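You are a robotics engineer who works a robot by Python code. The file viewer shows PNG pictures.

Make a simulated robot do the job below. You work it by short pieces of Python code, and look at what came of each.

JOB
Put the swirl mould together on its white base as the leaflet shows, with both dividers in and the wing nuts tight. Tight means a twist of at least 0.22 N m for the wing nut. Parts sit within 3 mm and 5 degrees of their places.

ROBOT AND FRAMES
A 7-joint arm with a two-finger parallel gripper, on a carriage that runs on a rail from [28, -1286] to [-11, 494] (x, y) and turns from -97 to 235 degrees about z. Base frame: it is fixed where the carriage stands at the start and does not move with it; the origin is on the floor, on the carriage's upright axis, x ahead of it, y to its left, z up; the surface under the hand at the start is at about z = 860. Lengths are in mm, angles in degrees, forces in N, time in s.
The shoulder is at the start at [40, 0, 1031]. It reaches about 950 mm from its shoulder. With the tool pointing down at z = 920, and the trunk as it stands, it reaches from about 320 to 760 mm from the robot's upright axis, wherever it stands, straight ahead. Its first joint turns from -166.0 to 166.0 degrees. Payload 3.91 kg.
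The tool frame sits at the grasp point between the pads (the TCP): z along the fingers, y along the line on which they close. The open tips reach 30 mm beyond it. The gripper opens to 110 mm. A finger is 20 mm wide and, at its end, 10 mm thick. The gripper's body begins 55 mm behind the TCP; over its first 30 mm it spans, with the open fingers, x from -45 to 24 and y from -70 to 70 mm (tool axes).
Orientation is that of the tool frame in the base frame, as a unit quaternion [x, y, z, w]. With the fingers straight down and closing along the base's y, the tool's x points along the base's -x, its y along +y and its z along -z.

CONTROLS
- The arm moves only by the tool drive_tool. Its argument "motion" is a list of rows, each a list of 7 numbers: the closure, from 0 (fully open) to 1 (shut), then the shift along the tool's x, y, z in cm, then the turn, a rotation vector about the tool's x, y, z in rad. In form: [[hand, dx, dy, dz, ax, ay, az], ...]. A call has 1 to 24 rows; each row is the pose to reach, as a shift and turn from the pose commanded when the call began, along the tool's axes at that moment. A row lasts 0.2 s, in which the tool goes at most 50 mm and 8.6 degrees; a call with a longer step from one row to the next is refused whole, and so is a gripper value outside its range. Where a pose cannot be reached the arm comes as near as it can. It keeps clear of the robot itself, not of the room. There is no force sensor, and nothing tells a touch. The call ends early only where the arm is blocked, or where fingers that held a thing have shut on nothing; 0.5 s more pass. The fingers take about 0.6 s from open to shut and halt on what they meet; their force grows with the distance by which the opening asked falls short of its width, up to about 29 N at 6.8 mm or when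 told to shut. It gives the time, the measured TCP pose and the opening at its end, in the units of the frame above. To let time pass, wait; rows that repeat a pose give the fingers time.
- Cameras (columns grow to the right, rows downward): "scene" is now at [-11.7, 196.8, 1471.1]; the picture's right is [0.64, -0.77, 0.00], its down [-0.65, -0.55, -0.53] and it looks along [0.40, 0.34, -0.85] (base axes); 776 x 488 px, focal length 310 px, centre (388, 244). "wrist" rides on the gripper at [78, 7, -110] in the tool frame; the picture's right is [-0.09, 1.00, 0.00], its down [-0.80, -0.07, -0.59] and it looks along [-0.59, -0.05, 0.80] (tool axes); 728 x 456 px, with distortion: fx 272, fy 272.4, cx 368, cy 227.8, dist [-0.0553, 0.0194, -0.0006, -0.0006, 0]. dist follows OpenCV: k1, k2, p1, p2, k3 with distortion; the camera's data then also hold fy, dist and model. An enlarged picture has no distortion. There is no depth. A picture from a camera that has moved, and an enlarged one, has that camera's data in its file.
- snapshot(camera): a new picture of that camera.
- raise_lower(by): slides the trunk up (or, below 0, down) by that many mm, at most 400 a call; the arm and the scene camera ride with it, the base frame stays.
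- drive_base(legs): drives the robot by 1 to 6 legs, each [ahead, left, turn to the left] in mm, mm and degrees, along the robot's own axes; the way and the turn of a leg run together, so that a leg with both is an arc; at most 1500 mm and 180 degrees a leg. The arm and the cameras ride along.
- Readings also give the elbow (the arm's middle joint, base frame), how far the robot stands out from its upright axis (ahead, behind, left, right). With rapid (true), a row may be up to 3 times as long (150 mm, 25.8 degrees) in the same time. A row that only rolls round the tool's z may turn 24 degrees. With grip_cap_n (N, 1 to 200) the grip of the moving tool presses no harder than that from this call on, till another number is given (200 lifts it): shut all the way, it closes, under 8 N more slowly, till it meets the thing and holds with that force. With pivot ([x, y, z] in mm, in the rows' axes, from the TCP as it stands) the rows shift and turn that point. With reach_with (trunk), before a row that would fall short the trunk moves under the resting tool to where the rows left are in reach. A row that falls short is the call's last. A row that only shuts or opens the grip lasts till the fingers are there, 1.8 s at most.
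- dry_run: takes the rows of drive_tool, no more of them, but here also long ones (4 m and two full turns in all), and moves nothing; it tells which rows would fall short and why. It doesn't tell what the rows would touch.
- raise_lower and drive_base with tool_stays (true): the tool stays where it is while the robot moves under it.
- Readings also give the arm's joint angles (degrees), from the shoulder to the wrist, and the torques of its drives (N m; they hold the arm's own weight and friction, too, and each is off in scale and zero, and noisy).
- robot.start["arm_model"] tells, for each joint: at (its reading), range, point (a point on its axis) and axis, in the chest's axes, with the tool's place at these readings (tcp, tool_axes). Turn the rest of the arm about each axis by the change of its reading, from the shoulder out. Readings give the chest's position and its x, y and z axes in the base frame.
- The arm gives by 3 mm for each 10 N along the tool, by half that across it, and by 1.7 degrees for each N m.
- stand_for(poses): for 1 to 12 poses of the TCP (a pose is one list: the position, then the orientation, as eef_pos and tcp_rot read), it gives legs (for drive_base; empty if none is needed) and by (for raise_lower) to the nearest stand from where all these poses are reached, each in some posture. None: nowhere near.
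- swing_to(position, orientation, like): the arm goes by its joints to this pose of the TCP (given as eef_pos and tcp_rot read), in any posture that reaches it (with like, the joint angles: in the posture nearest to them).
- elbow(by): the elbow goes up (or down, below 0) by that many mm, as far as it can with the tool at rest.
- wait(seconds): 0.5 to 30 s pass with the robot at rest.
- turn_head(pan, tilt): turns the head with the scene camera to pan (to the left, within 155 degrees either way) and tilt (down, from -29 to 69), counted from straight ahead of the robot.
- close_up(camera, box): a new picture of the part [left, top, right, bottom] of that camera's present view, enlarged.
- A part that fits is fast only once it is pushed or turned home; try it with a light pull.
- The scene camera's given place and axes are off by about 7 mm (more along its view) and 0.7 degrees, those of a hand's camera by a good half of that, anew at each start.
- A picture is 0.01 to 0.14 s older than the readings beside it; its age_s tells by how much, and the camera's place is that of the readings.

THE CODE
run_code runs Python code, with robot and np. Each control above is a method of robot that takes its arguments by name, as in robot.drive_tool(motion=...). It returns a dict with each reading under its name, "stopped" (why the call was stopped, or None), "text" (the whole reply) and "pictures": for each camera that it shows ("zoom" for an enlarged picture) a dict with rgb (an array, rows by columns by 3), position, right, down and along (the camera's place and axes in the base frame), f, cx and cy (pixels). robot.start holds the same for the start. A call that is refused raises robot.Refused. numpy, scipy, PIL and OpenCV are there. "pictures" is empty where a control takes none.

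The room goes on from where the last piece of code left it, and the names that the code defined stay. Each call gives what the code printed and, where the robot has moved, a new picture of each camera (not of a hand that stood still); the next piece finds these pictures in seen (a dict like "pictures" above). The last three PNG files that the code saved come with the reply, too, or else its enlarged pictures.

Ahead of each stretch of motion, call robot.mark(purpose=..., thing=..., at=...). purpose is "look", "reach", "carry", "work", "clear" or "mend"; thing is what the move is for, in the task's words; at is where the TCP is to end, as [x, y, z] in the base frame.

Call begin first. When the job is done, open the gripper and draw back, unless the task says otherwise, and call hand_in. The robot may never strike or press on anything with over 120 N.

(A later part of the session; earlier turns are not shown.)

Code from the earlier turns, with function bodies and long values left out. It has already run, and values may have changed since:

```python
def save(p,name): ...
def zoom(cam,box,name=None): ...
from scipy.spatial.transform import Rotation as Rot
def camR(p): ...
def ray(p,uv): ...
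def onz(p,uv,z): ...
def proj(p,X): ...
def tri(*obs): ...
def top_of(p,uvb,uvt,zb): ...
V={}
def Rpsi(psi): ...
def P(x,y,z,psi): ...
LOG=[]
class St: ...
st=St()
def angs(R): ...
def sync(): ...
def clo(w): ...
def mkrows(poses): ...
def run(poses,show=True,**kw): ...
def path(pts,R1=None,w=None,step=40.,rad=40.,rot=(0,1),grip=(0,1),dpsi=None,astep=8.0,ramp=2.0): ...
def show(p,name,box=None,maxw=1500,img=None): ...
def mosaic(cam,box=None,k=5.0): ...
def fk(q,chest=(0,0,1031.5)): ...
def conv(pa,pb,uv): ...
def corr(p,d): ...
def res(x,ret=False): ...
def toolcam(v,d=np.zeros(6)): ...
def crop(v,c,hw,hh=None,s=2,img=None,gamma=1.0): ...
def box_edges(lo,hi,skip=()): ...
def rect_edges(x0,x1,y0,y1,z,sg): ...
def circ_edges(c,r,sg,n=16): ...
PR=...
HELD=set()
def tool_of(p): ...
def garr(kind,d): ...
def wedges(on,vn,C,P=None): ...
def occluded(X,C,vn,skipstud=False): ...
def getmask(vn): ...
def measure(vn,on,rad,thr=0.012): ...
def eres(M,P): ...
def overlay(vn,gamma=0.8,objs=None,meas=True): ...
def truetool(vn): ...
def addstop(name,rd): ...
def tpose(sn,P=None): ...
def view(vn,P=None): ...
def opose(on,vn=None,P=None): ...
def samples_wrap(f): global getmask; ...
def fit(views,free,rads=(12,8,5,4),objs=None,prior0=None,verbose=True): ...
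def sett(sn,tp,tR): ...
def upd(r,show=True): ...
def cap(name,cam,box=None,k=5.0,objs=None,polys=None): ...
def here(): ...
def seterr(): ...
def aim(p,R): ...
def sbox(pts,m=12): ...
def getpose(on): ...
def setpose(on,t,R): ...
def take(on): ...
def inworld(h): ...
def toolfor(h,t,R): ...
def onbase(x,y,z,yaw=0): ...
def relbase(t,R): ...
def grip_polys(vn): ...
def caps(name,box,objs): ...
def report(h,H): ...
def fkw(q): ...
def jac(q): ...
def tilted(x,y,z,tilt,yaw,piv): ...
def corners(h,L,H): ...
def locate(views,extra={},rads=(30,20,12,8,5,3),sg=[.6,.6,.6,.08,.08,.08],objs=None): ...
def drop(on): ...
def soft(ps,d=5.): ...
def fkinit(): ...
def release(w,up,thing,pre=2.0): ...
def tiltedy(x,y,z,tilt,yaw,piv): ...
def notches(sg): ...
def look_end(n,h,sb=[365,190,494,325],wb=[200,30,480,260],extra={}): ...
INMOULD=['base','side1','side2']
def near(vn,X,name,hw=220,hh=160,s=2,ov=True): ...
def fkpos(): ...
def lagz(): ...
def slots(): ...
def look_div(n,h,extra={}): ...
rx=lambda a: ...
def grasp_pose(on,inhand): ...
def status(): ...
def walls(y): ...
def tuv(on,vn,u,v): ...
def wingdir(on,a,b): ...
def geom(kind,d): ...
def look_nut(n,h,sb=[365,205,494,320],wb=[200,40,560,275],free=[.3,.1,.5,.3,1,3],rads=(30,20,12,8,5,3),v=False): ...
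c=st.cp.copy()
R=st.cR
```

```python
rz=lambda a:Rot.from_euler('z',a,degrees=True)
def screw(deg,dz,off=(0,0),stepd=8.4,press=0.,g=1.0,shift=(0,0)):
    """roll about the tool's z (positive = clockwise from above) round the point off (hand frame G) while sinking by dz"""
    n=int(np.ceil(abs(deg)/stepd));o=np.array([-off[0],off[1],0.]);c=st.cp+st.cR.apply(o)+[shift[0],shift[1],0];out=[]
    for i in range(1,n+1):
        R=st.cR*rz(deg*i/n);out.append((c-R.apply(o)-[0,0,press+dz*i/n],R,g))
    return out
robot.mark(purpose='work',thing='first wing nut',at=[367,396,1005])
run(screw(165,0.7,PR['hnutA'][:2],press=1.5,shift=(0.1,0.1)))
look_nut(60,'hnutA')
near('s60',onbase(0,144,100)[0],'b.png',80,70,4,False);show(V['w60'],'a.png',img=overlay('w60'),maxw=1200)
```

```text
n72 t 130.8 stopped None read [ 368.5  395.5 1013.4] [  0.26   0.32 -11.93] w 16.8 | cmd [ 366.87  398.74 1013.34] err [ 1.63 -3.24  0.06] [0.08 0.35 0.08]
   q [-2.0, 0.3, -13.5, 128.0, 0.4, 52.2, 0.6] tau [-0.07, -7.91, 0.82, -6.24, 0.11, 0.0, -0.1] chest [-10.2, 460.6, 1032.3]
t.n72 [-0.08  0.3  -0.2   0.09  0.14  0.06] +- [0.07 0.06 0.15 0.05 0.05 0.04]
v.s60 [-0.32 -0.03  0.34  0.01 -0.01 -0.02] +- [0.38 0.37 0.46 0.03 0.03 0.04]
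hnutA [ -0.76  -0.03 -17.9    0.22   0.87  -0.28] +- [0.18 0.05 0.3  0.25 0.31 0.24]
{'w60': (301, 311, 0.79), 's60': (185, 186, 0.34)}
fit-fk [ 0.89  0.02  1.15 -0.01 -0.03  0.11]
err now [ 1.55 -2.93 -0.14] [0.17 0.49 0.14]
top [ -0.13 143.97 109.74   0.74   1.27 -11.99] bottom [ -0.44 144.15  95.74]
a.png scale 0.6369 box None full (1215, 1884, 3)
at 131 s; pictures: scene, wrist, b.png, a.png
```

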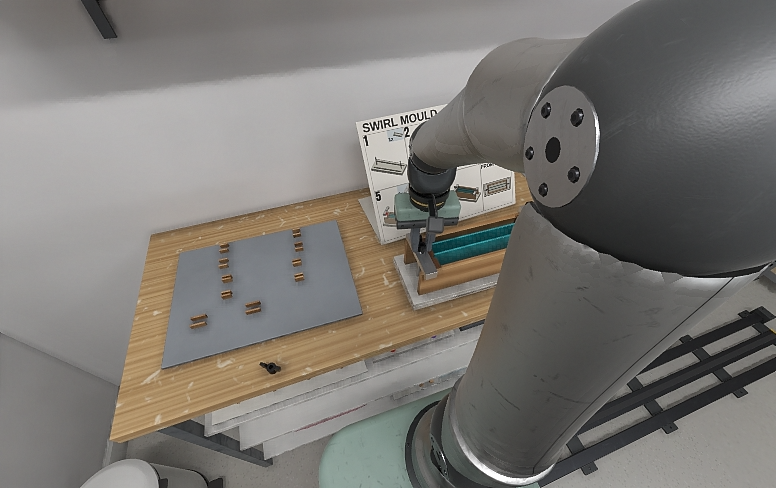

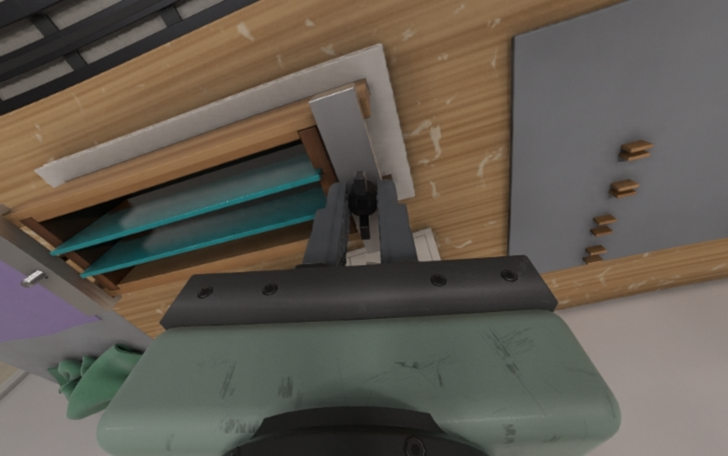

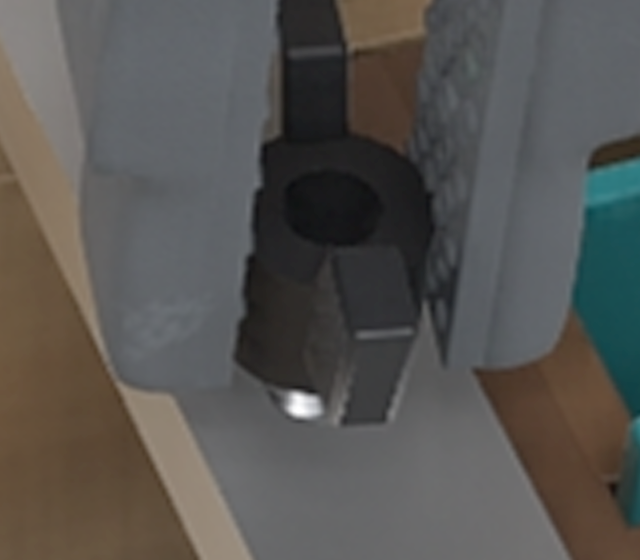

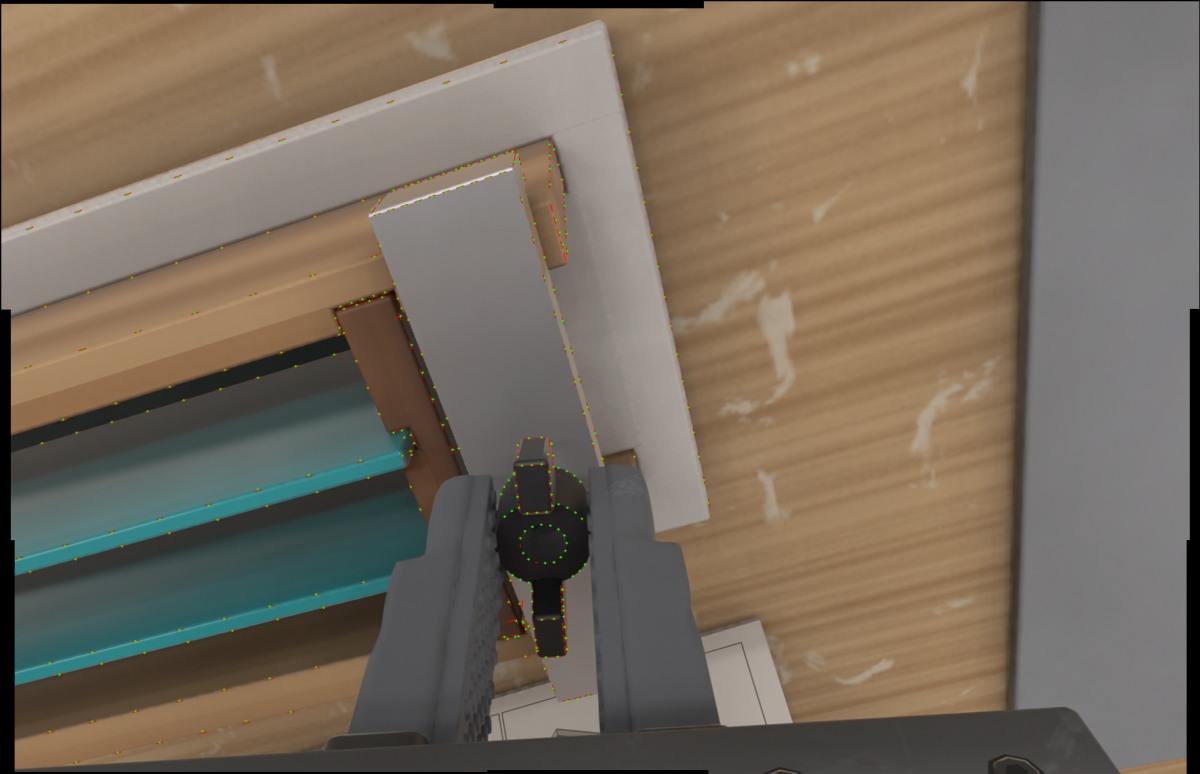

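```python
c=st.cp.copy();R=st.cR
run([(c+[0.1,0,-1.3],R,1.0),(c+[0.1,0,-2.6],R,1.0)])
look_nut(61,'hnutA')
near('s61',onbase(0,144,100)[0],'b.png',80,70,4,False)
```

```text
n73 t 131.7 stopped None read [ 367.5  395.8 1010.7] [  0.15   0.33 -11.71] w 16.8 | cmd [ 366.97  398.74 1010.74] err [ 0.53 -2.94 -0.04] [-0.04  0.36  0.3 ]
   q [-2.1, 0.5, -13.5, 128.3, 0.3, 51.6, 0.7] tau [-1.3, -6.99, 1.64, -6.07, 0.41, 0.26, -0.07] chest [-10.2, 460.4, 1032.3]
t.n73 [ 1.31  0.05 -0.66  0.05  0.09 -0.14] +- [0.07 0.06 0.14 0.04 0.05 0.04]
v.s61 [-0.37 -0.19  0.48  0.02 -0.01  0.01] +- [0.38 0.37 0.46 0.03 0.03 0.04]
hnutA [ -0.82  -0.   -17.99   0.19   0.27  -0.35] +- [0.18 0.05 0.3  0.24 0.3  0.22]
{'w61': (298, 309, 0.6), 's61': (175, 175, 0.41)}
fit-fk [ 1.24 -0.22  0.77 -0.01  0.01  0.08]
err now [ 1.83 -2.88 -0.69] [0.02 0.46 0.16]
top [  0.22 144.01 106.5    0.45   0.65 -12.02] bottom [  0.06 144.12  92.5 ]
at 132 s; pictures: scene, wrist, b.png
```

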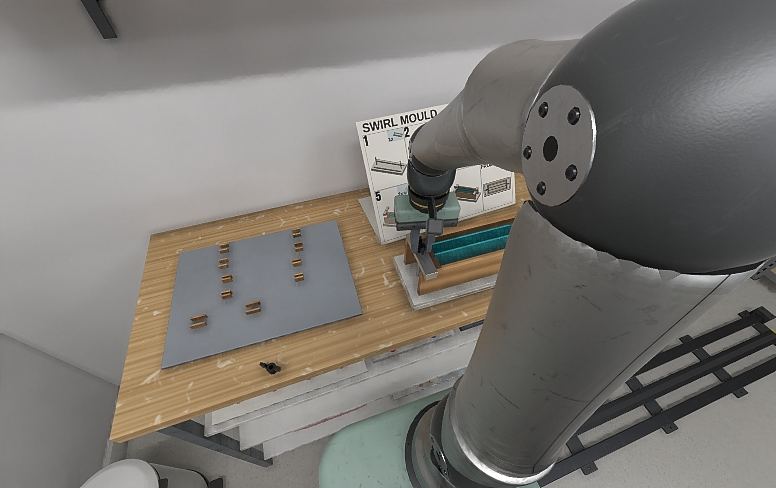

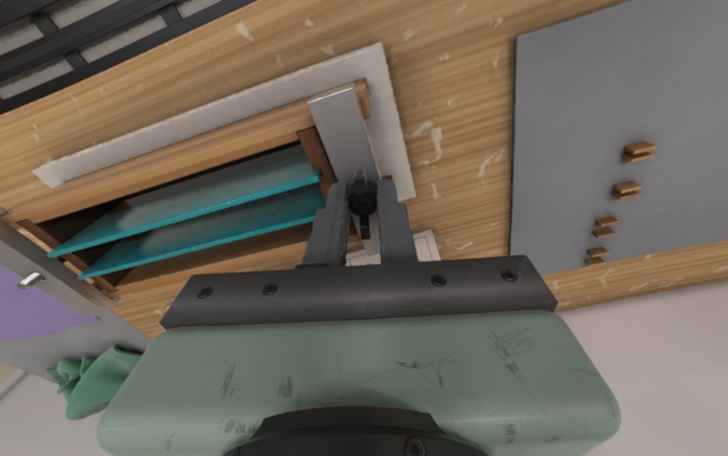

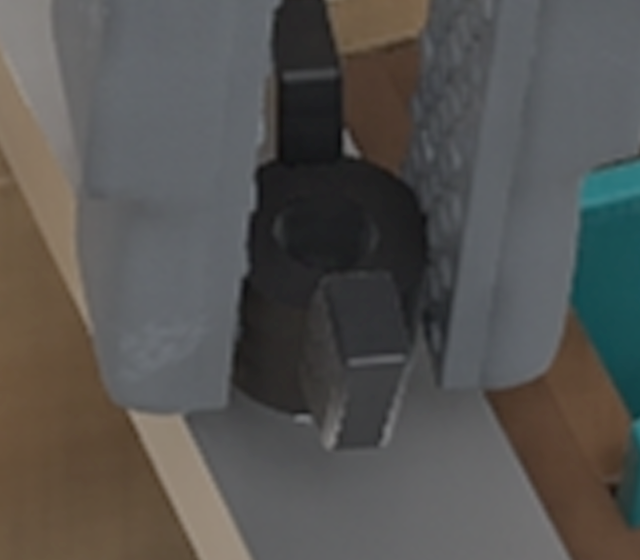

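```python
c=st.cp.copy();R=st.cR
run([(c+[0,-0.2,-1.6],R,1.0),(c+[0,-0.2,-3.3],R,1.0)])
look_nut(62,'hnutA')
near('s62',onbase(0,144,100)[0],'b.png',80,70,4,False)
```

```text
n74 t 132.3 stopped None read [ 367.4  395.9 1010.7] [  0.15   0.33 -11.71] w 16.8 | cmd [ 366.97  398.54 1007.44] err [ 0.43 -2.64  3.26] [-0.04  0.36  0.3 ]
   q [-2.1, 0.5, -13.4, 128.3, 0.3, 51.5, 0.8] tau [-1.37, -4.52, 1.74, -3.36, 0.68, 0.36, -0.12] chest [-10.4, 460.3, 1032.5]
t.n74 [ 1.21 -0.02 -0.53  0.02  0.02 -0.14] +- [0.07 0.06 0.14 0.04 0.04 0.04]
v.s62 [-0.34 -0.17  0.46  0.03 -0.01  0.01] +- [0.38 0.37 0.46 0.03 0.03 0.04]
hnutA [ -0.81   0.01 -17.99   0.16   0.23  -0.36] +- [0.18 0.05 0.3  0.25 0.3  0.22]
{'w62': (297, 310, 0.61), 's62': (176, 176, 0.39)}
fit-fk [ 0.58 -0.71  0.9  -0.02  0.04  0.07]
err now [ 1.64 -2.65  2.73] [-0.01  0.38  0.16]
top [  0.05 144.04 106.62   0.37   0.54 -12.04] bottom [ -0.08 144.13  92.62]
at 132 s; pictures: scene, wrist, b.png
```

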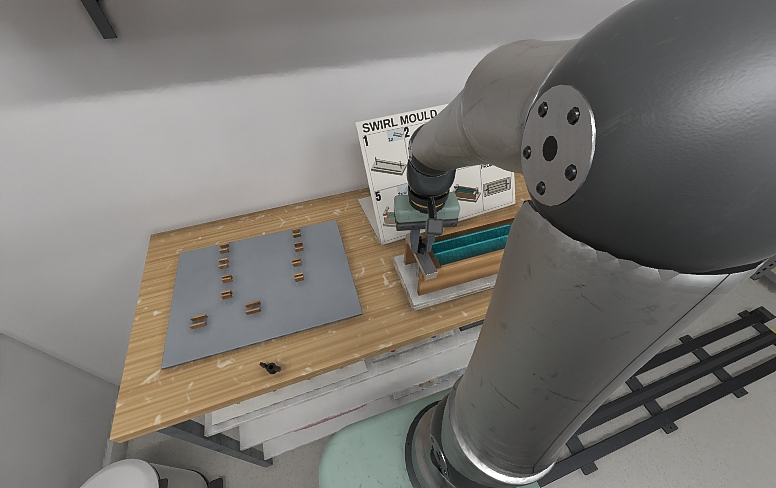

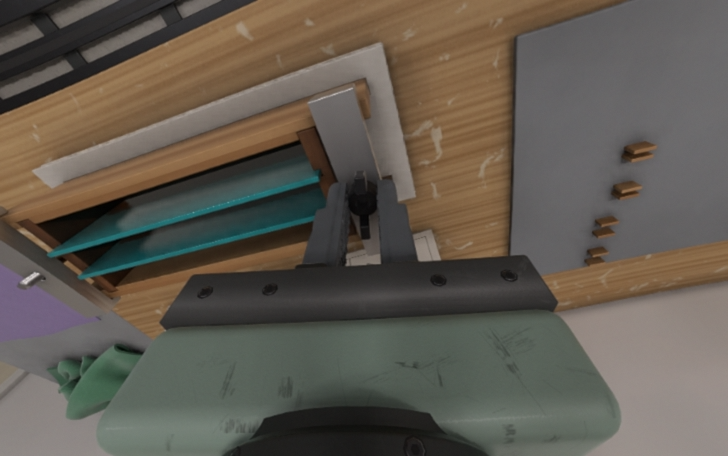

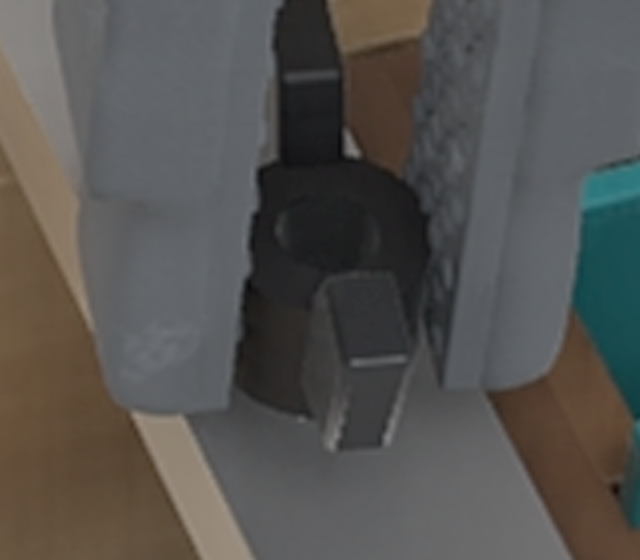

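```python
run(screw(166,0.6,PR['hnutA'][:2],press=-1.0,shift=(0.0,-0.4)))
look_nut(63,'hnutA',wb=[230,40,620,275])
near('s63',onbase(0,144,100)[0],'b.png',80,70,4,False)
```

```text
n75 t 136.7 stopped None read [ 365.2  396.2 1010.4] [   0.22    0.35 -177.94] w 16.8 | cmd [ 365.37  398.29 1007.84] err [-0.17 -2.09  2.56] [0.04 0.38 0.07]
   q [-2.2, 0.4, -13.6, 128.5, 0.3, 51.5, 166.8] tau [-0.86, -6.21, 0.96, -4.66, -0.06, -0.07, -0.05] chest [-10.4, 460.6, 1032.3]
t.n75 [ 1.98 -0.39 -1.73  0.    0.17 -0.01] +- [0.07 0.06 0.16 0.05 0.06 0.03]
v.s63 [-0.36 -0.1   0.47  0.02 -0.01  0.01] +- [0.38 0.37 0.46 0.03 0.03 0.04]
hnutA [ -0.88   0.02 -17.68   0.22   0.72   0.17] +- [0.13 0.04 0.21 0.24 0.34 0.21]
{'w63': (304, 333, 0.83), 's63': (184, 184, 0.41)}
fit-fk [ 0.57 -0.43 -0.12 -0.01  0.11  0.08]
err now [ 1.81 -2.48  0.83] [0.04 0.55 0.06]
top [   0.25  143.82  105.42    0.03   -0.21 -177.6 ] bottom [  0.3  143.83  91.42]
at 137 s; pictures: scene, wrist, b.png
```

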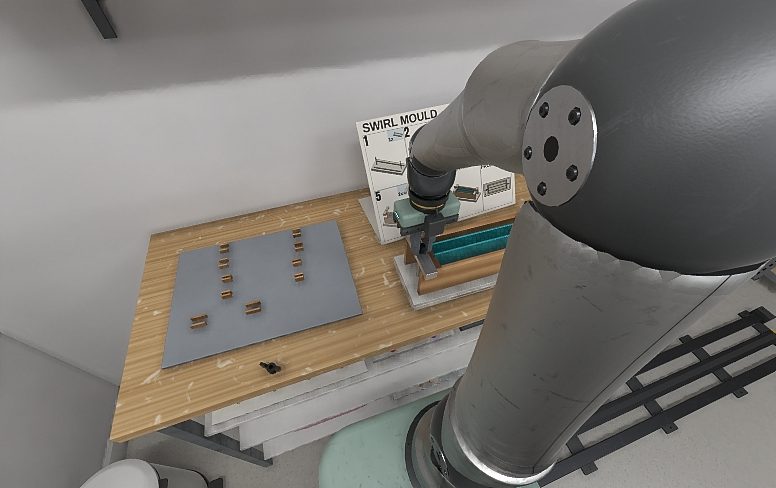

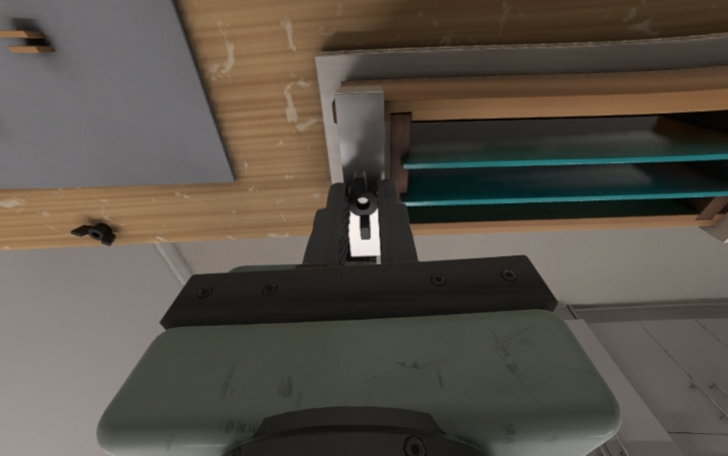

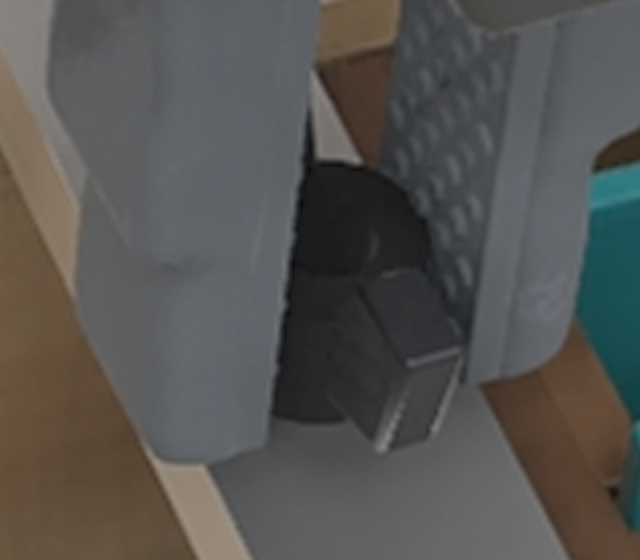

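```python
drop('nutA')
def rewind(deg,d=(0,0,0),w=52):
    c=st.cp+np.array(d,float);ps=[(st.cp,st.cR,clo(w)),(c,st.cR*rz(-8),clo(w))];n=int(np.ceil((deg-8)/23.8))
    ps+=[(c,st.cR*rz(-8-(deg-8)*i/n),clo(w)) for i in range(1,n+1)]
    return ps
run(rewind(337,(0.65,0.05,1.6)))
def look_fixed(n,on,sb=[365,205,494,320],wb=[230,40,620,275]):
    look_nut(n,on,sb,wb,free=[.3,.3,1,.5,.5,10],rads=(40,30,20,12,8,5,3))
    tp,tR=here();t,R=getpose(on);print('tool-nut',tp-t,'rel yaw',(PR[on][5]-angs(tR)[2]+90)%180-90)
look_fixed(64,'nutA')
near('s64',onbase(0,144,100)[0],'b.png',80,70,4,False);near('w64',onbase(0,144,100)[0],'a.png',330,260,1.5)
```

```text
n76 t 140.6 stopped None read [ 367.1  395.8 1009. ] [  0.31   0.41 159.27] w 51.9 | cmd [ 366.02  398.34 1009.44] err [ 1.08 -2.54 -0.44] [0.12 0.44 0.28]
   q [1.6, 0.5, -9.9, 128.5, 0.4, 51.5, -170.5] tau [0.32, -8.34, 0.44, -6.37, 0.0, -0.06, 0.03] chest [-10.2, 460.6, 1032.3]
t.n76 [ 0.62  0.14 -0.58  0.01  0.07 -0.19] +- [0.06 0.07 0.16 0.06 0.06 0.03]
v.s64 [-0.32 -0.13  0.46  0.03 -0.01  0.01] +- [0.37 0.37 0.46 0.03 0.03 0.04]
nutA [ 367.94  395.94  991.13    0.13   -0.19 -177.69] +- [0.09 0.06 0.15 0.29 0.34 0.23]
{'w64': (331, 354, 0.55), 's64': (270, 271, 0.4)}
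fit-fk [ 1.22  0.01  0.25 -0.02 -0.01 -0.03]
err now [ 1.71 -2.4  -1.01] [0.13 0.52 0.09]
nutA [   0.29  143.87  105.56    0.13   -0.19 -177.51]
tool-nut [-0.22  0.   17.3 ] rel yaw 23.23559572536476
at 141 s; pictures: scene, wrist, b.png, a.png
```

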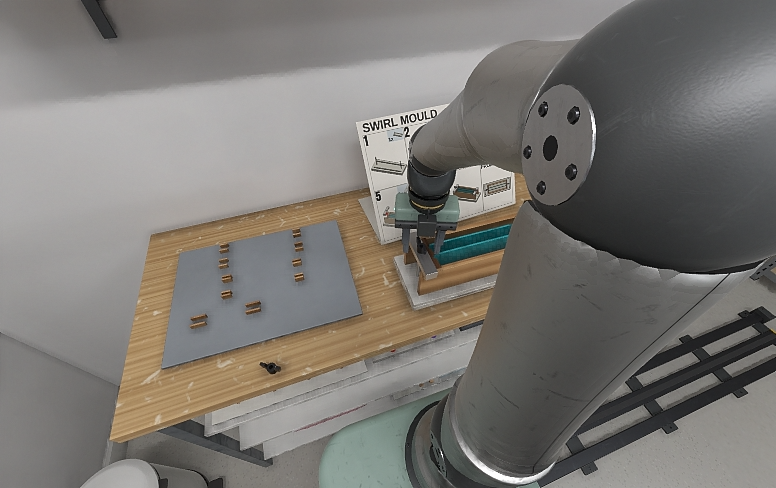

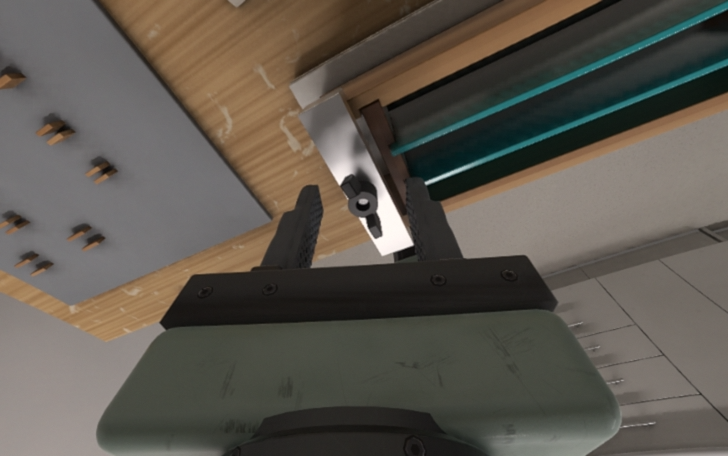

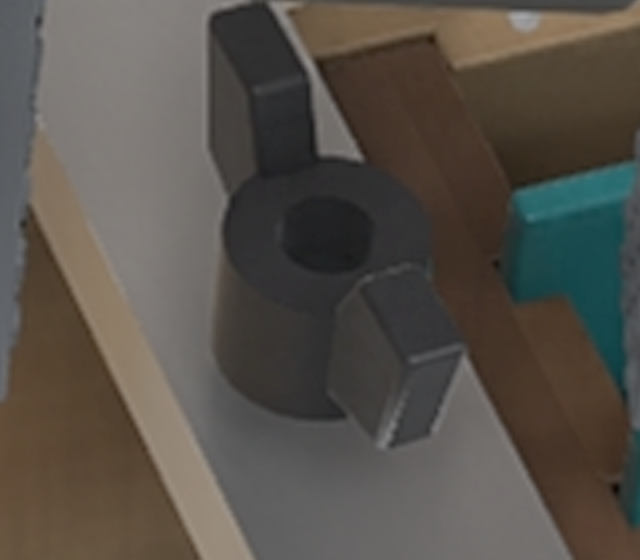

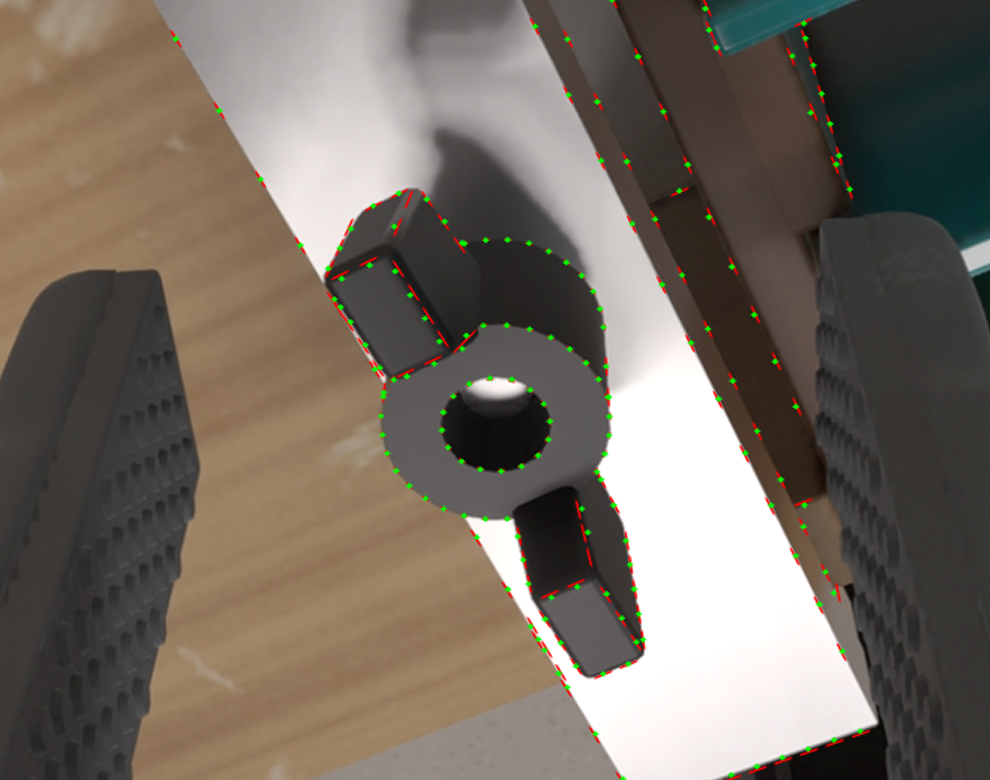

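```python
def stroke(deg,d=(0,0,-0.8),close=True):
    c=st.cp+np.array(d,float);ps=[(st.cp,st.cR,1.0)] if close else [];ps.append((c,st.cR*rz(8),1.0));n=int(np.ceil((deg-8)/23.8))
    return ps+[(c,st.cR*rz(8+(deg-8)*i/n),1.0) for i in range(1,n+1)]
run(stroke(338,(0.1,0,-0.7)))
r=robot.close_up(camera='wrist',box=[290,150,436,242]);save(r['pictures']['zoom'],'c.png')
assert abs(st.r['joint torques'][6]+0.1)<0.2
PR['nutA'][5]-=338;PR['nutA'][2]-=1.2
run(rewind(222,(0,0,0.2)))
look_fixed(65,'nutA',wb=[150,40,560,275])
near('s65',onbase(0,144,100)[0],'b.png',80,70,4,False);near('w65',onbase(0,144,100)[0],'a.png',330,260,1.5)
```

```text
n77 t 145.2 stopped None read [ 367.   396.7 1008.7] [   0.11    0.34 -178.97] w 16.1 | cmd [ 366.12  398.34 1008.74] err [ 0.88 -1.64 -0.04] [-0.07  0.38  0.04]
   q [0.4, 0.5, -11.0, 128.6, 0.3, 51.2, 167.9] tau [-0.35, -9.86, 0.91, -9.65, -0.19, -0.49, -0.08] chest [-10.2, 460.5, 1032.3]
n78 t 149.3 stopped None read [ 366.7  396.1 1009.9] [ 0.17  0.19 43.18] w 51.9 | cmd [ 366.12  398.34 1008.94] err [ 0.58 -2.24  0.96] [-0.02  0.22  0.19]
   q [2.2, 0.5, -9.2, 128.5, 0.1, 51.4, -54.0] tau [-0.19, -7.8, 0.8, -6.26, -0.03, -0.01, -0.11] chest [-10.2, 460.6, 1032.3]
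t.n78 [ 1.23 -0.59 -0.9  -0.08  0.2  -0.19] +- [0.06 0.08 0.15 0.06 0.05 0.04]
v.s65 [-0.35 -0.11  0.41  0.03 -0.01  0.  ] +- [0.37 0.37 0.46 0.03 0.03 0.04]
nutA [ 367.98  395.99  990.11   -0.07    0.26 -516.17] +- [0.13 0.1  0.26 0.29 0.3  0.21]
{'w65': (324, 333, 0.67), 's65': (188, 188, 0.4)}
fit-fk [ 1.15 -0.13  0.83 -0.01 -0.05  0.09]
err now [ 1.82 -2.83  0.06] [-0.1   0.42 -0.  ]
nutA [   0.33  143.92  104.54   -0.07    0.26 -156.  ]
tool-nut [-0.05 -0.48 18.89] rel yaw -19.155918231450528
at 149 s; pictures: scene, wrist, c.png, b.png, a.png
```

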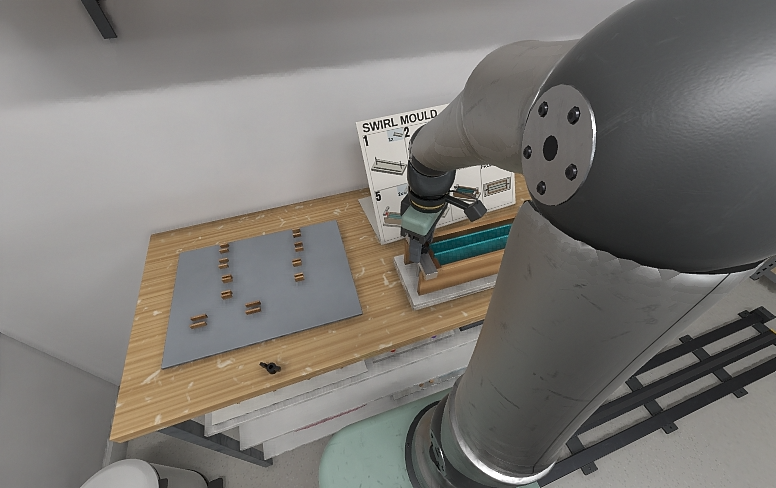

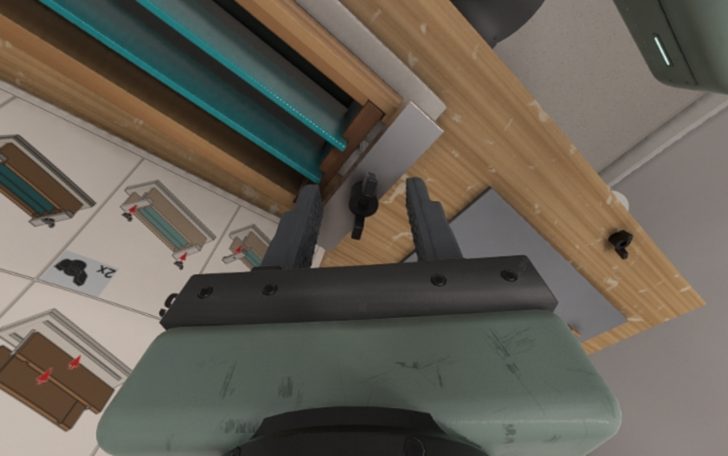

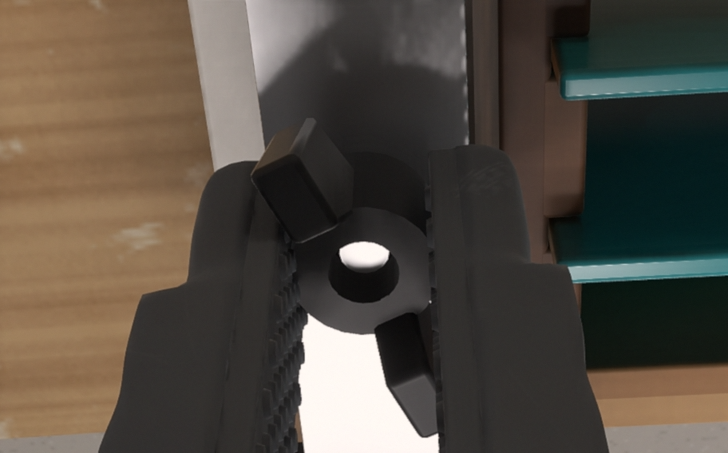

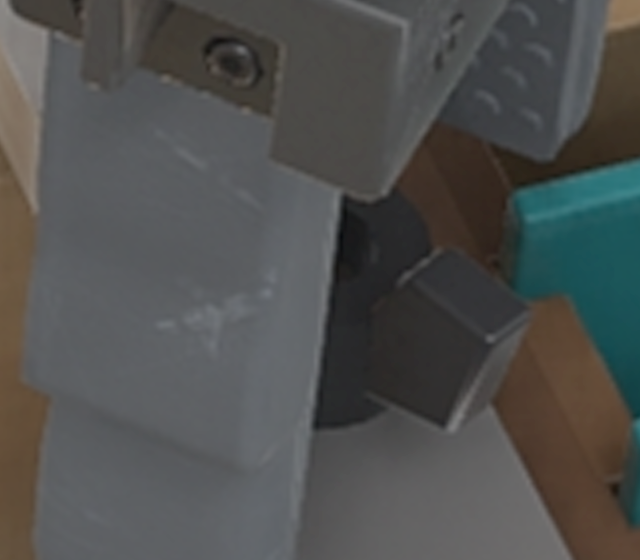

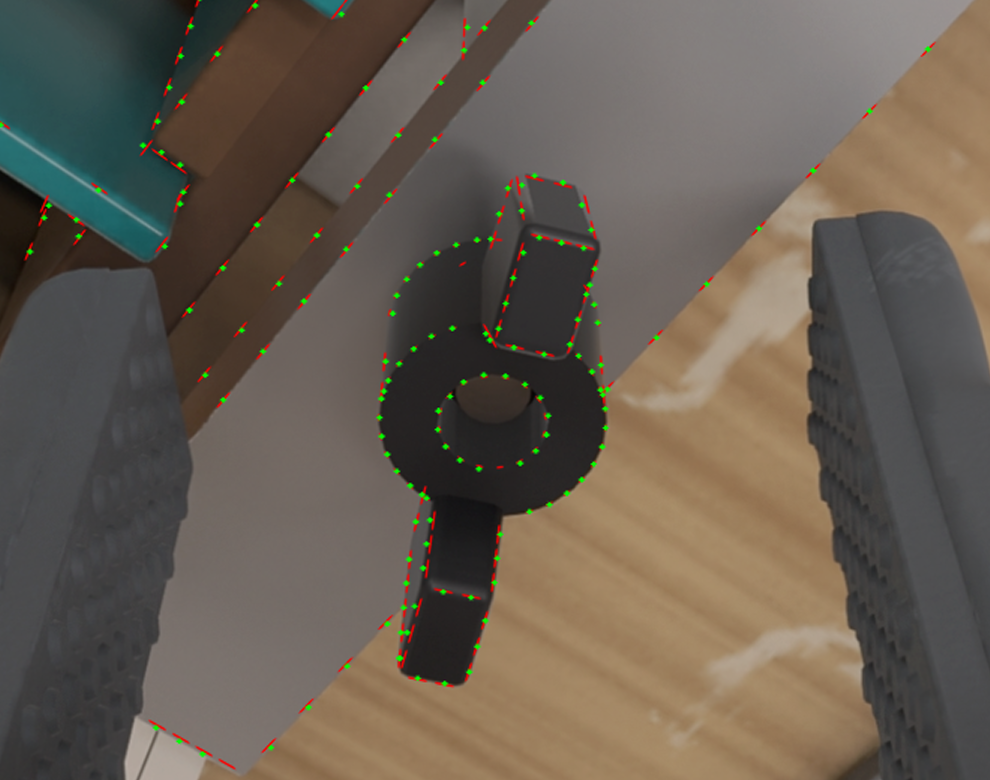

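```python
run(stroke(222,(0,0.2,-1.3)))
assert abs(st.r['joint torques'][6]+0.1)<0.18
PR['nutA'][5]-=222;PR['nutA'][2]-=0.8
run(rewind(338,(0,0,0.3)))
look_fixed(66,'nutA')
zt=relbase(*getpose('nutA'))[2]
assert zt>103.2
run(stroke(338,(0,0,-1.4)))
assert abs(st.r['joint torques'][6]+0.1)<0.18
PR['nutA'][5]-=338;PR['nutA'][2]-=1.2
take('nutA');look_nut(67,'hnutA',wb=[230,40,620,275],free=[.5,.1,1,.3,1,5])
near('s67',onbase(0,144,100)[0],'b.png',80,70,4,False)
```

```text
n79 t 152.4 stopped None read [ 366.2  395.5 1009. ] [   0.46    0.23 -179.08] w 16.0 | cmd [ 366.12  398.54 1007.64] err [ 0.08 -3.04  1.36] [ 0.27  0.27 -0.07]
   q [1.3, 0.6, -10.3, 128.5, 0.6, 51.2, 167.6] tau [0.25, -6.94, -0.12, -5.27, -0.46, 0.03, -0.11] chest [-10.2, 460.8, 1032.3]
n80 t 156.3 stopped None read [ 366.1  393.5 1007.4] [  0.1    0.56 159.38] w 51.8 | cmd [ 366.12  398.54 1007.94] err [-0.02 -5.04 -0.54] [-0.08  0.6   0.39]
   q [4.6, 0.8, -7.0, 128.5, 0.2, 51.4, -170.5] tau [-0.48, -7.92, 1.25, -6.24, -0.12, -0.07, -0.1] chest [-10.2, 460.5, 1032.3]
t.n80 [ 1.85  0.96 -0.74  0.05  0.17 -0.2 ] +- [0.06 0.07 0.15 0.06 0.06 0.03]
v.s66 [-0.4  -0.18  0.47  0.03 -0.02  0.01] +- [0.37 0.37 0.46 0.03 0.03 0.04]
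nutA [ 367.95  395.98  989.22   -0.1     0.06 -738.92] +- [0.09 0.06 0.15 0.28 0.33 0.2 ]
{'w66': (341, 367, 0.59), 's66': (259, 260, 0.42)}
fit-fk [ 1.43 -0.28  0.29 -0.06  0.01  0.04]
err now [ 1.83 -4.08 -1.28] [-0.03  0.76  0.19]
nutA [  0.3  143.91 103.66  -0.1    0.06 -18.75]
tool-nut [-0.01 -1.52 17.44] rel yaw 1.8975959986349835
n81 t 160.9 stopped None read [ 366.   396.  1006.8] [   0.34    0.23 -178.97] w 16.8 | cmd [ 366.12  398.54 1006.54] err [-0.12 -2.54  0.26] [0.16 0.26 0.04]
   q [2.3, 0.6, -9.2, 128.8, 0.5, 50.9, 167.6] tau [-1.58, -10.9, 1.87, -8.25, 0.37, -0.09, -0.04] chest [-10.1, 460.4, 1032.2]
hnutA [  -2.03    0.17  -18.77    0.45    0.16 -177.96]
t.n81 [ 1.78 -0.05 -1.43  0.01  0.21 -0.18] +- [0.06 0.06 0.16 0.06 0.06 0.03]
v.s67 [-0.64 -0.22  0.52  0.03 -0.03  0.03] +- [0.38 0.38 0.46 0.03 0.03 0.04]
hnutA [  -0.61    0.09  -16.92    0.47    0.89 -177.24] +- [0.18 0.04 0.3  0.25 0.38 0.19]
{'w67': (301, 327, 0.74), 's67': (177, 177, 0.46)}
fit-fk [ 1.22 -0.24 -0.62 -0.02  0.16 -0.09]
err now [ 1.67 -2.59 -1.17] [ 0.16  0.48 -0.14]
top [  0.61 143.9  102.88  -0.11  -0.45   3.79] bottom [  0.72 143.87  88.88]
at 161 s; pictures: scene, wrist, b.png
```

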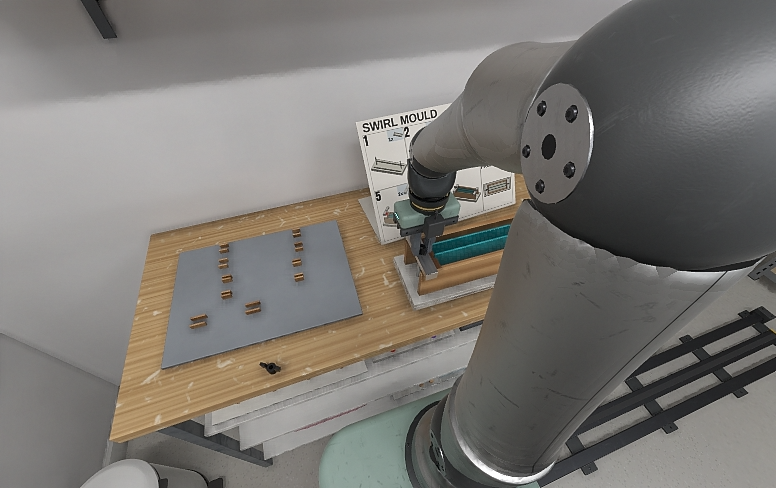

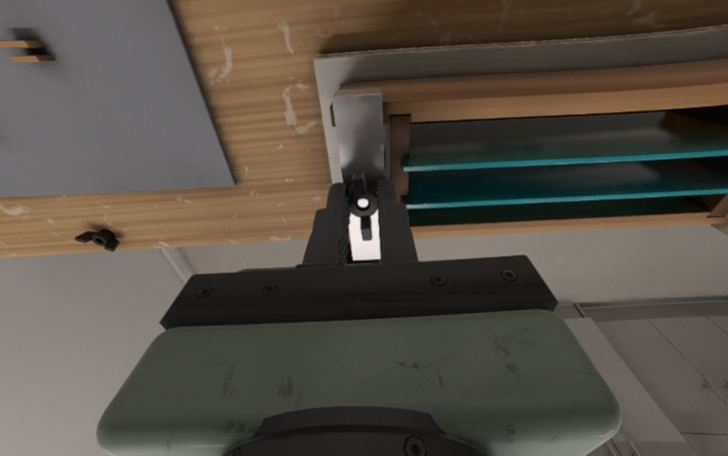

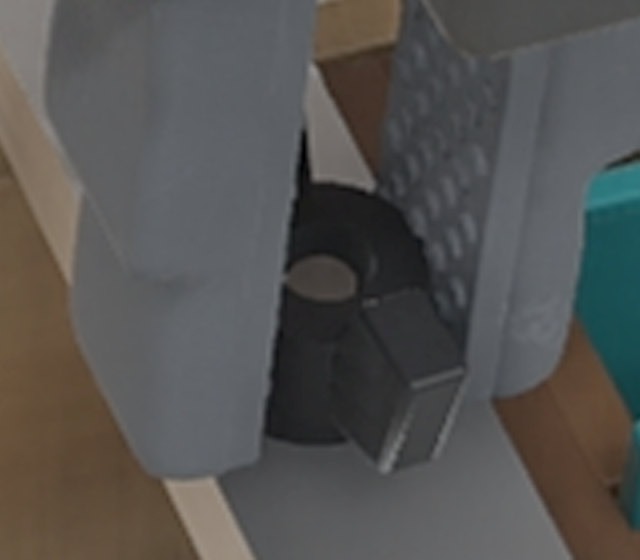

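```python
drop('nutA')
run(rewind(338,(0,0,0.4)))
look_fixed(68,'nutA')
zt=relbase(*getpose('nutA'))[2];assert zt>102.3
run(stroke(290,(0,0,-0.8)))
assert abs(st.r['joint torques'][6]+0.1)<0.18
PR['nutA'][5]-=290;PR['nutA'][2]-=1.0
run(rewind(204,(0,0,0.2)))
look_fixed(69,'nutA',wb=[150,40,560,275])
near('s69',onbase(0,144,100)[0],'b.png',80,70,4,False);near('w69',onbase(0,144,100)[0],'a.png',330,260,1.5)
```

```text
n82 t 165.4 stopped None read [ 366.2  396.2 1008.4] [  0.31   0.41 159.13] w 51.8 | cmd [ 366.12  398.54 1006.94] err [ 0.08 -2.34  1.46] [0.12 0.44 0.14]
   q [5.4, 0.7, -6.0, 128.6, 0.3, 51.1, -170.2] tau [-0.2, -7.79, 0.96, -6.09, -0.02, -0.04, -0.07] chest [-10.2, 460.6, 1032.3]
t.n82 [ 2.14 -0.16 -1.79 -0.06  0.08 -0.19] +- [0.06 0.07 0.15 0.06 0.05 0.03]
v.s68 [-0.54 -0.23  0.5   0.03 -0.03  0.02] +- [0.37 0.37 0.46 0.03 0.03 0.04]
nutA [367.92 396.02 988.05   0.06  -0.46   3.74] +- [0.09 0.06 0.15 0.29 0.33 0.24]
{'w68': (334, 354, 0.64), 's68': (260, 260, 0.39)}
fit-fk [ 1.13 -0.07  0.2  -0.    0.08 -0.03]
err now [ 2.22 -2.49 -0.32] [ 0.07  0.52 -0.05]
nutA [  0.27 143.95 102.49   0.07  -0.46   3.91]
tool-nut [ 0.41  0.02 18.57] rel yaw 24.795238663567147
n83 t 169.1 stopped None read [ 367.4  395.  1007.8] [   0.27    0.25 -131.07] w 15.8 | cmd [ 366.12  398.54 1006.14] err [ 1.28 -3.54  1.66] [ 0.08  0.28 -0.06]
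   q [3.0, 0.8, -8.5, 128.8, 0.4, 50.9, 119.8] tau [0.02, -6.58, 0.47, -5.45, -0.14, 0.13, -0.09] chest [-10.3, 460.6, 1032.3]
n84 t 171.9 stopped None read [ 367.8  394.9 1008. ] [ 0.32  0.52 73.01] w 51.8 | cmd [ 366.12  398.54 1006.34] err [ 1.68 -3.64  1.66] [0.14 0.56 0.02]
   q [5.3, 0.9, -6.1, 128.5, 0.4, 51.2, -84.4] tau [-0.25, -7.88, 0.56, -6.38, 0.0, 0.02, -0.06] chest [-10.2, 460.5, 1032.3]
t.n84 [ 0.71  0.97 -1.65  0.    0.03 -0.04] +- [0.06 0.08 0.12 0.07 0.05 0.04]
v.s69 [-0.6  -0.2   0.54  0.03 -0.03  0.02] +- [0.38 0.38 0.46 0.03 0.03 0.04]
nutA [ 367.91  395.94  987.38   -0.27   -0.13 -287.64] +- [0.08 0.15 0.28 0.33 0.3  0.22]
{'w69': (340, 354, 0.75), 's69': (180, 180, 0.45)}
fit-fk [ 1.02 -0.47  0.59 -0.02 -0.05 -0.15]
err now [ 2.39 -2.67  0.01] [ 0.14  0.58 -0.03]
nutA [  0.25 143.88 101.81  -0.27  -0.13  72.53]
tool-nut [ 0.6  -0.07 18.97] rel yaw -0.6006008139499954
at 172 s; pictures: scene, wrist, b.png, a.png
```

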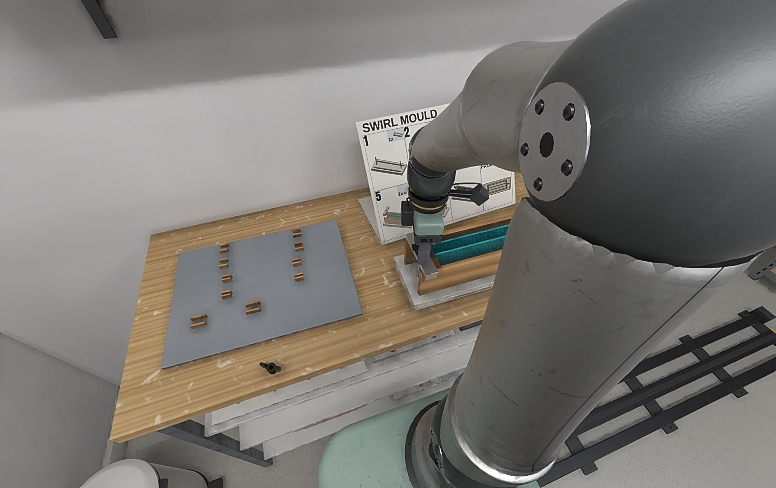

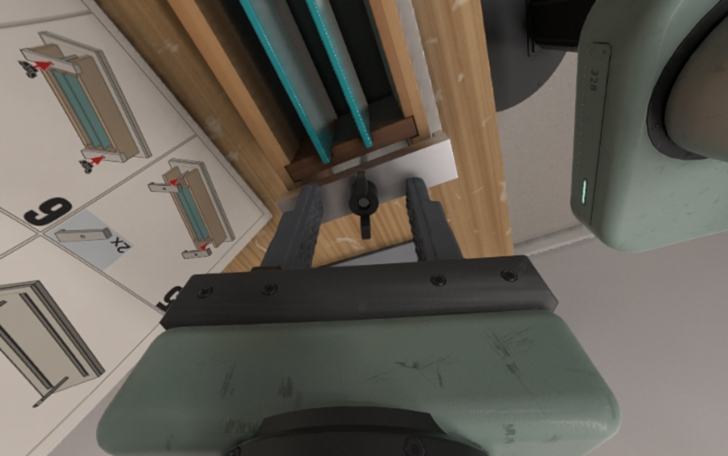

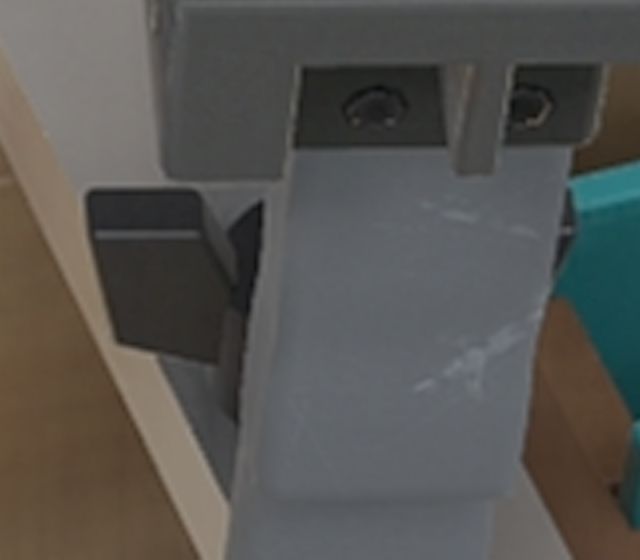

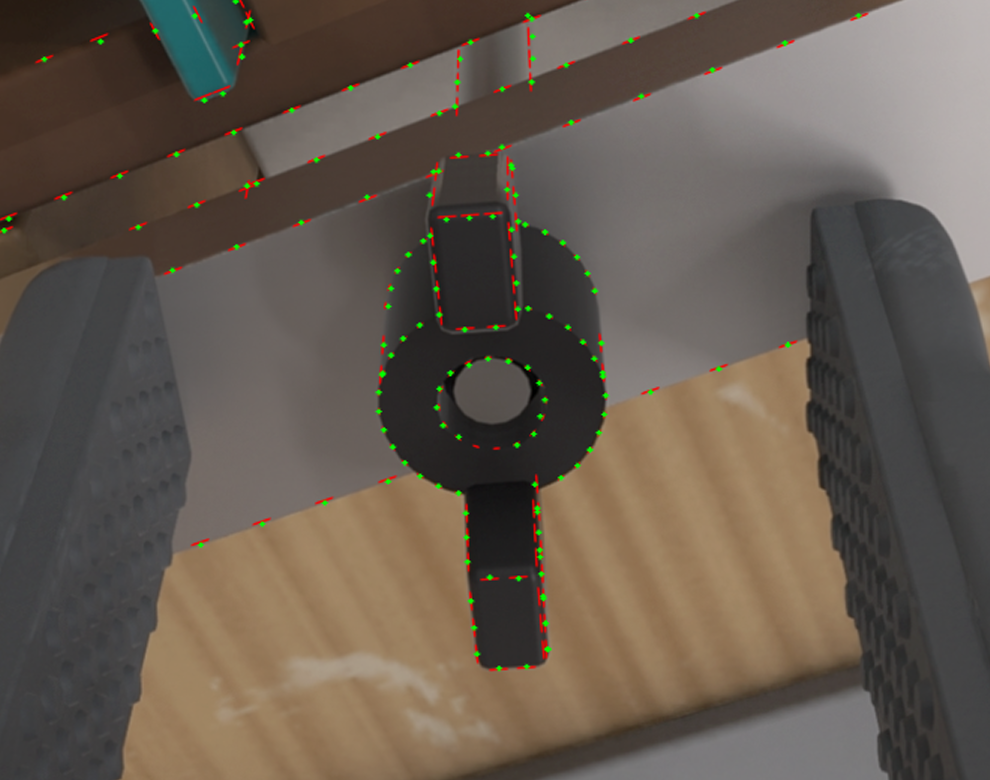

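```python
T0=np.mean([L['joint torques'][6] for L in LOG]);print('zero',T0,np.std([L['joint torques'][6] for L in LOG]))
take('nutA')
def slip(h):
    cap('wq','wrist',[290,155,436,247],objs=[h]);fit(['wq'],{h:[1,.2,.3,.3,.5,15]},rads=(40,30,20,12,6,3),verbose=False);return PR[h][5]
tot=0
for i in range(10):
    ps=[(st.cp,st.cR*rz(a),1.0) for a in(8,16,24)]
    if i==0:
        c=st.cp+[-0.4,0,0];ps=[(c,st.cR,clo(36)),(c,st.cR,1.0)]+[(c,st.cR*rz(a),1.0) for a in(12,24,36,48)];tot+=24
    run(ps,show=False);tot+=24
    tq=st.r['joint torques'][6]-T0;s=slip('hnutA')
    print(tot,'tau7',round(tq,2),'rel',round(s,1),'w',st.w,'lag',(st.R*st.cR.inv()).as_rotvec(degrees=True)[2].round(2),st.r['joint torques'],st.r['joint angles'][6])
    if tq>0.14 or abs(s)>3: break
show(V['wq'],'a.png',img=overlay('wq'))
```

```text
zero -0.09916666666666667 0.04435270790394537
hnutA [ -0.16   0.39 -18.97  -0.83   0.37  -0.6 ]
48 tau7 -0.06 rel -0.6 w 17.0 lag -0.17 [0.25, -7.69, 0.75, -6.28, 0.21, 0.07, -0.16] -35.9
72 tau7 0.03 rel -0.6 w 17.0 lag 0.04 [-0.32, -8.83, 0.68, -6.17, 0.02, 0.72, -0.07] -12.1
96 tau7 0.17 rel -0.3 w 17.0 lag 0.28 [-0.55, -9.27, 0.78, -5.79, 0.11, 0.57, 0.07] 11.4
a.png scale 1 box None full (461, 738, 3)
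at 176 s; pictures: scene, wrist, a.png
```

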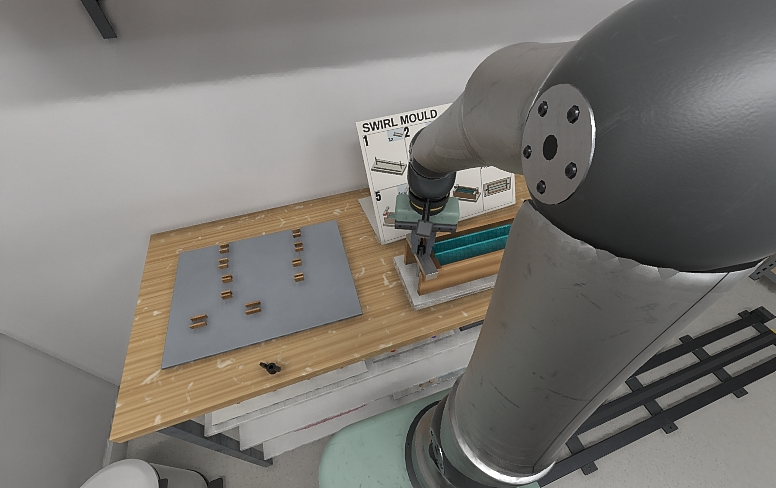

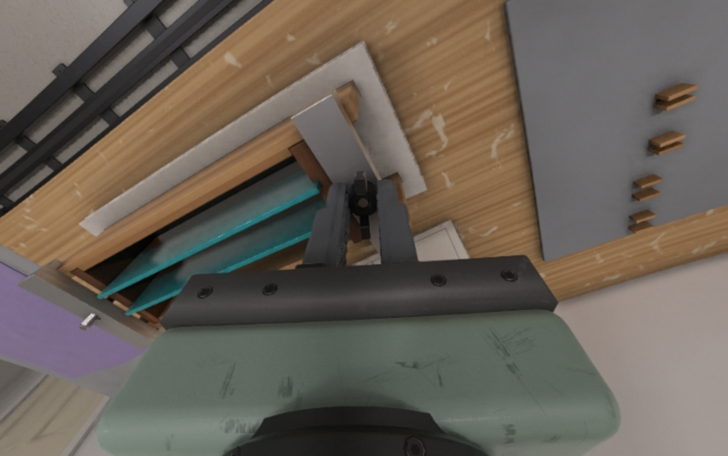

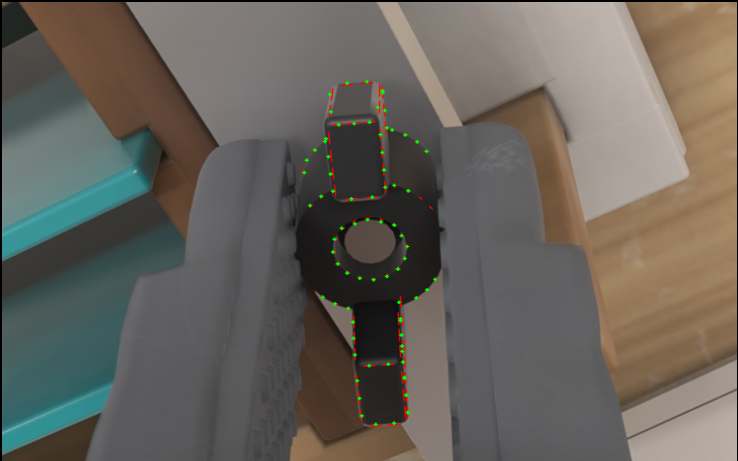

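```python
print([robot.snapshot(camera='wrist').get('joint torques') for _ in range(3)])
for i in range(6):
    run([(st.cp,st.cR*rz(a),1.0) for a in(5,10)],show=False);tot+=10
    tq=st.r['joint torques'][6]-T0;s=slip('hnutA')
    print(tot,'tau7',round(tq,2),'rel',round(s,1),'w',st.w,'lag',(st.R*st.cR.inv()).as_rotvec(degrees=True)[2].round(2),st.r['joint torques'],st.r['joint angles'][6])
    if tq>0.34 or abs(s)>3: break
show(V['wq'],'a.png',img=overlay('wq'))
```

```text
[None, None, None]
106 tau7 0.15 rel 5.0 w 16.9 lag 0.24 [-0.26, -10.28, 0.84, -8.41, -0.1, 0.14, 0.05] 21.5
a.png scale 1 box None full (461, 738, 3)
at 177 s; pictures: scene, wrist, a.png
```

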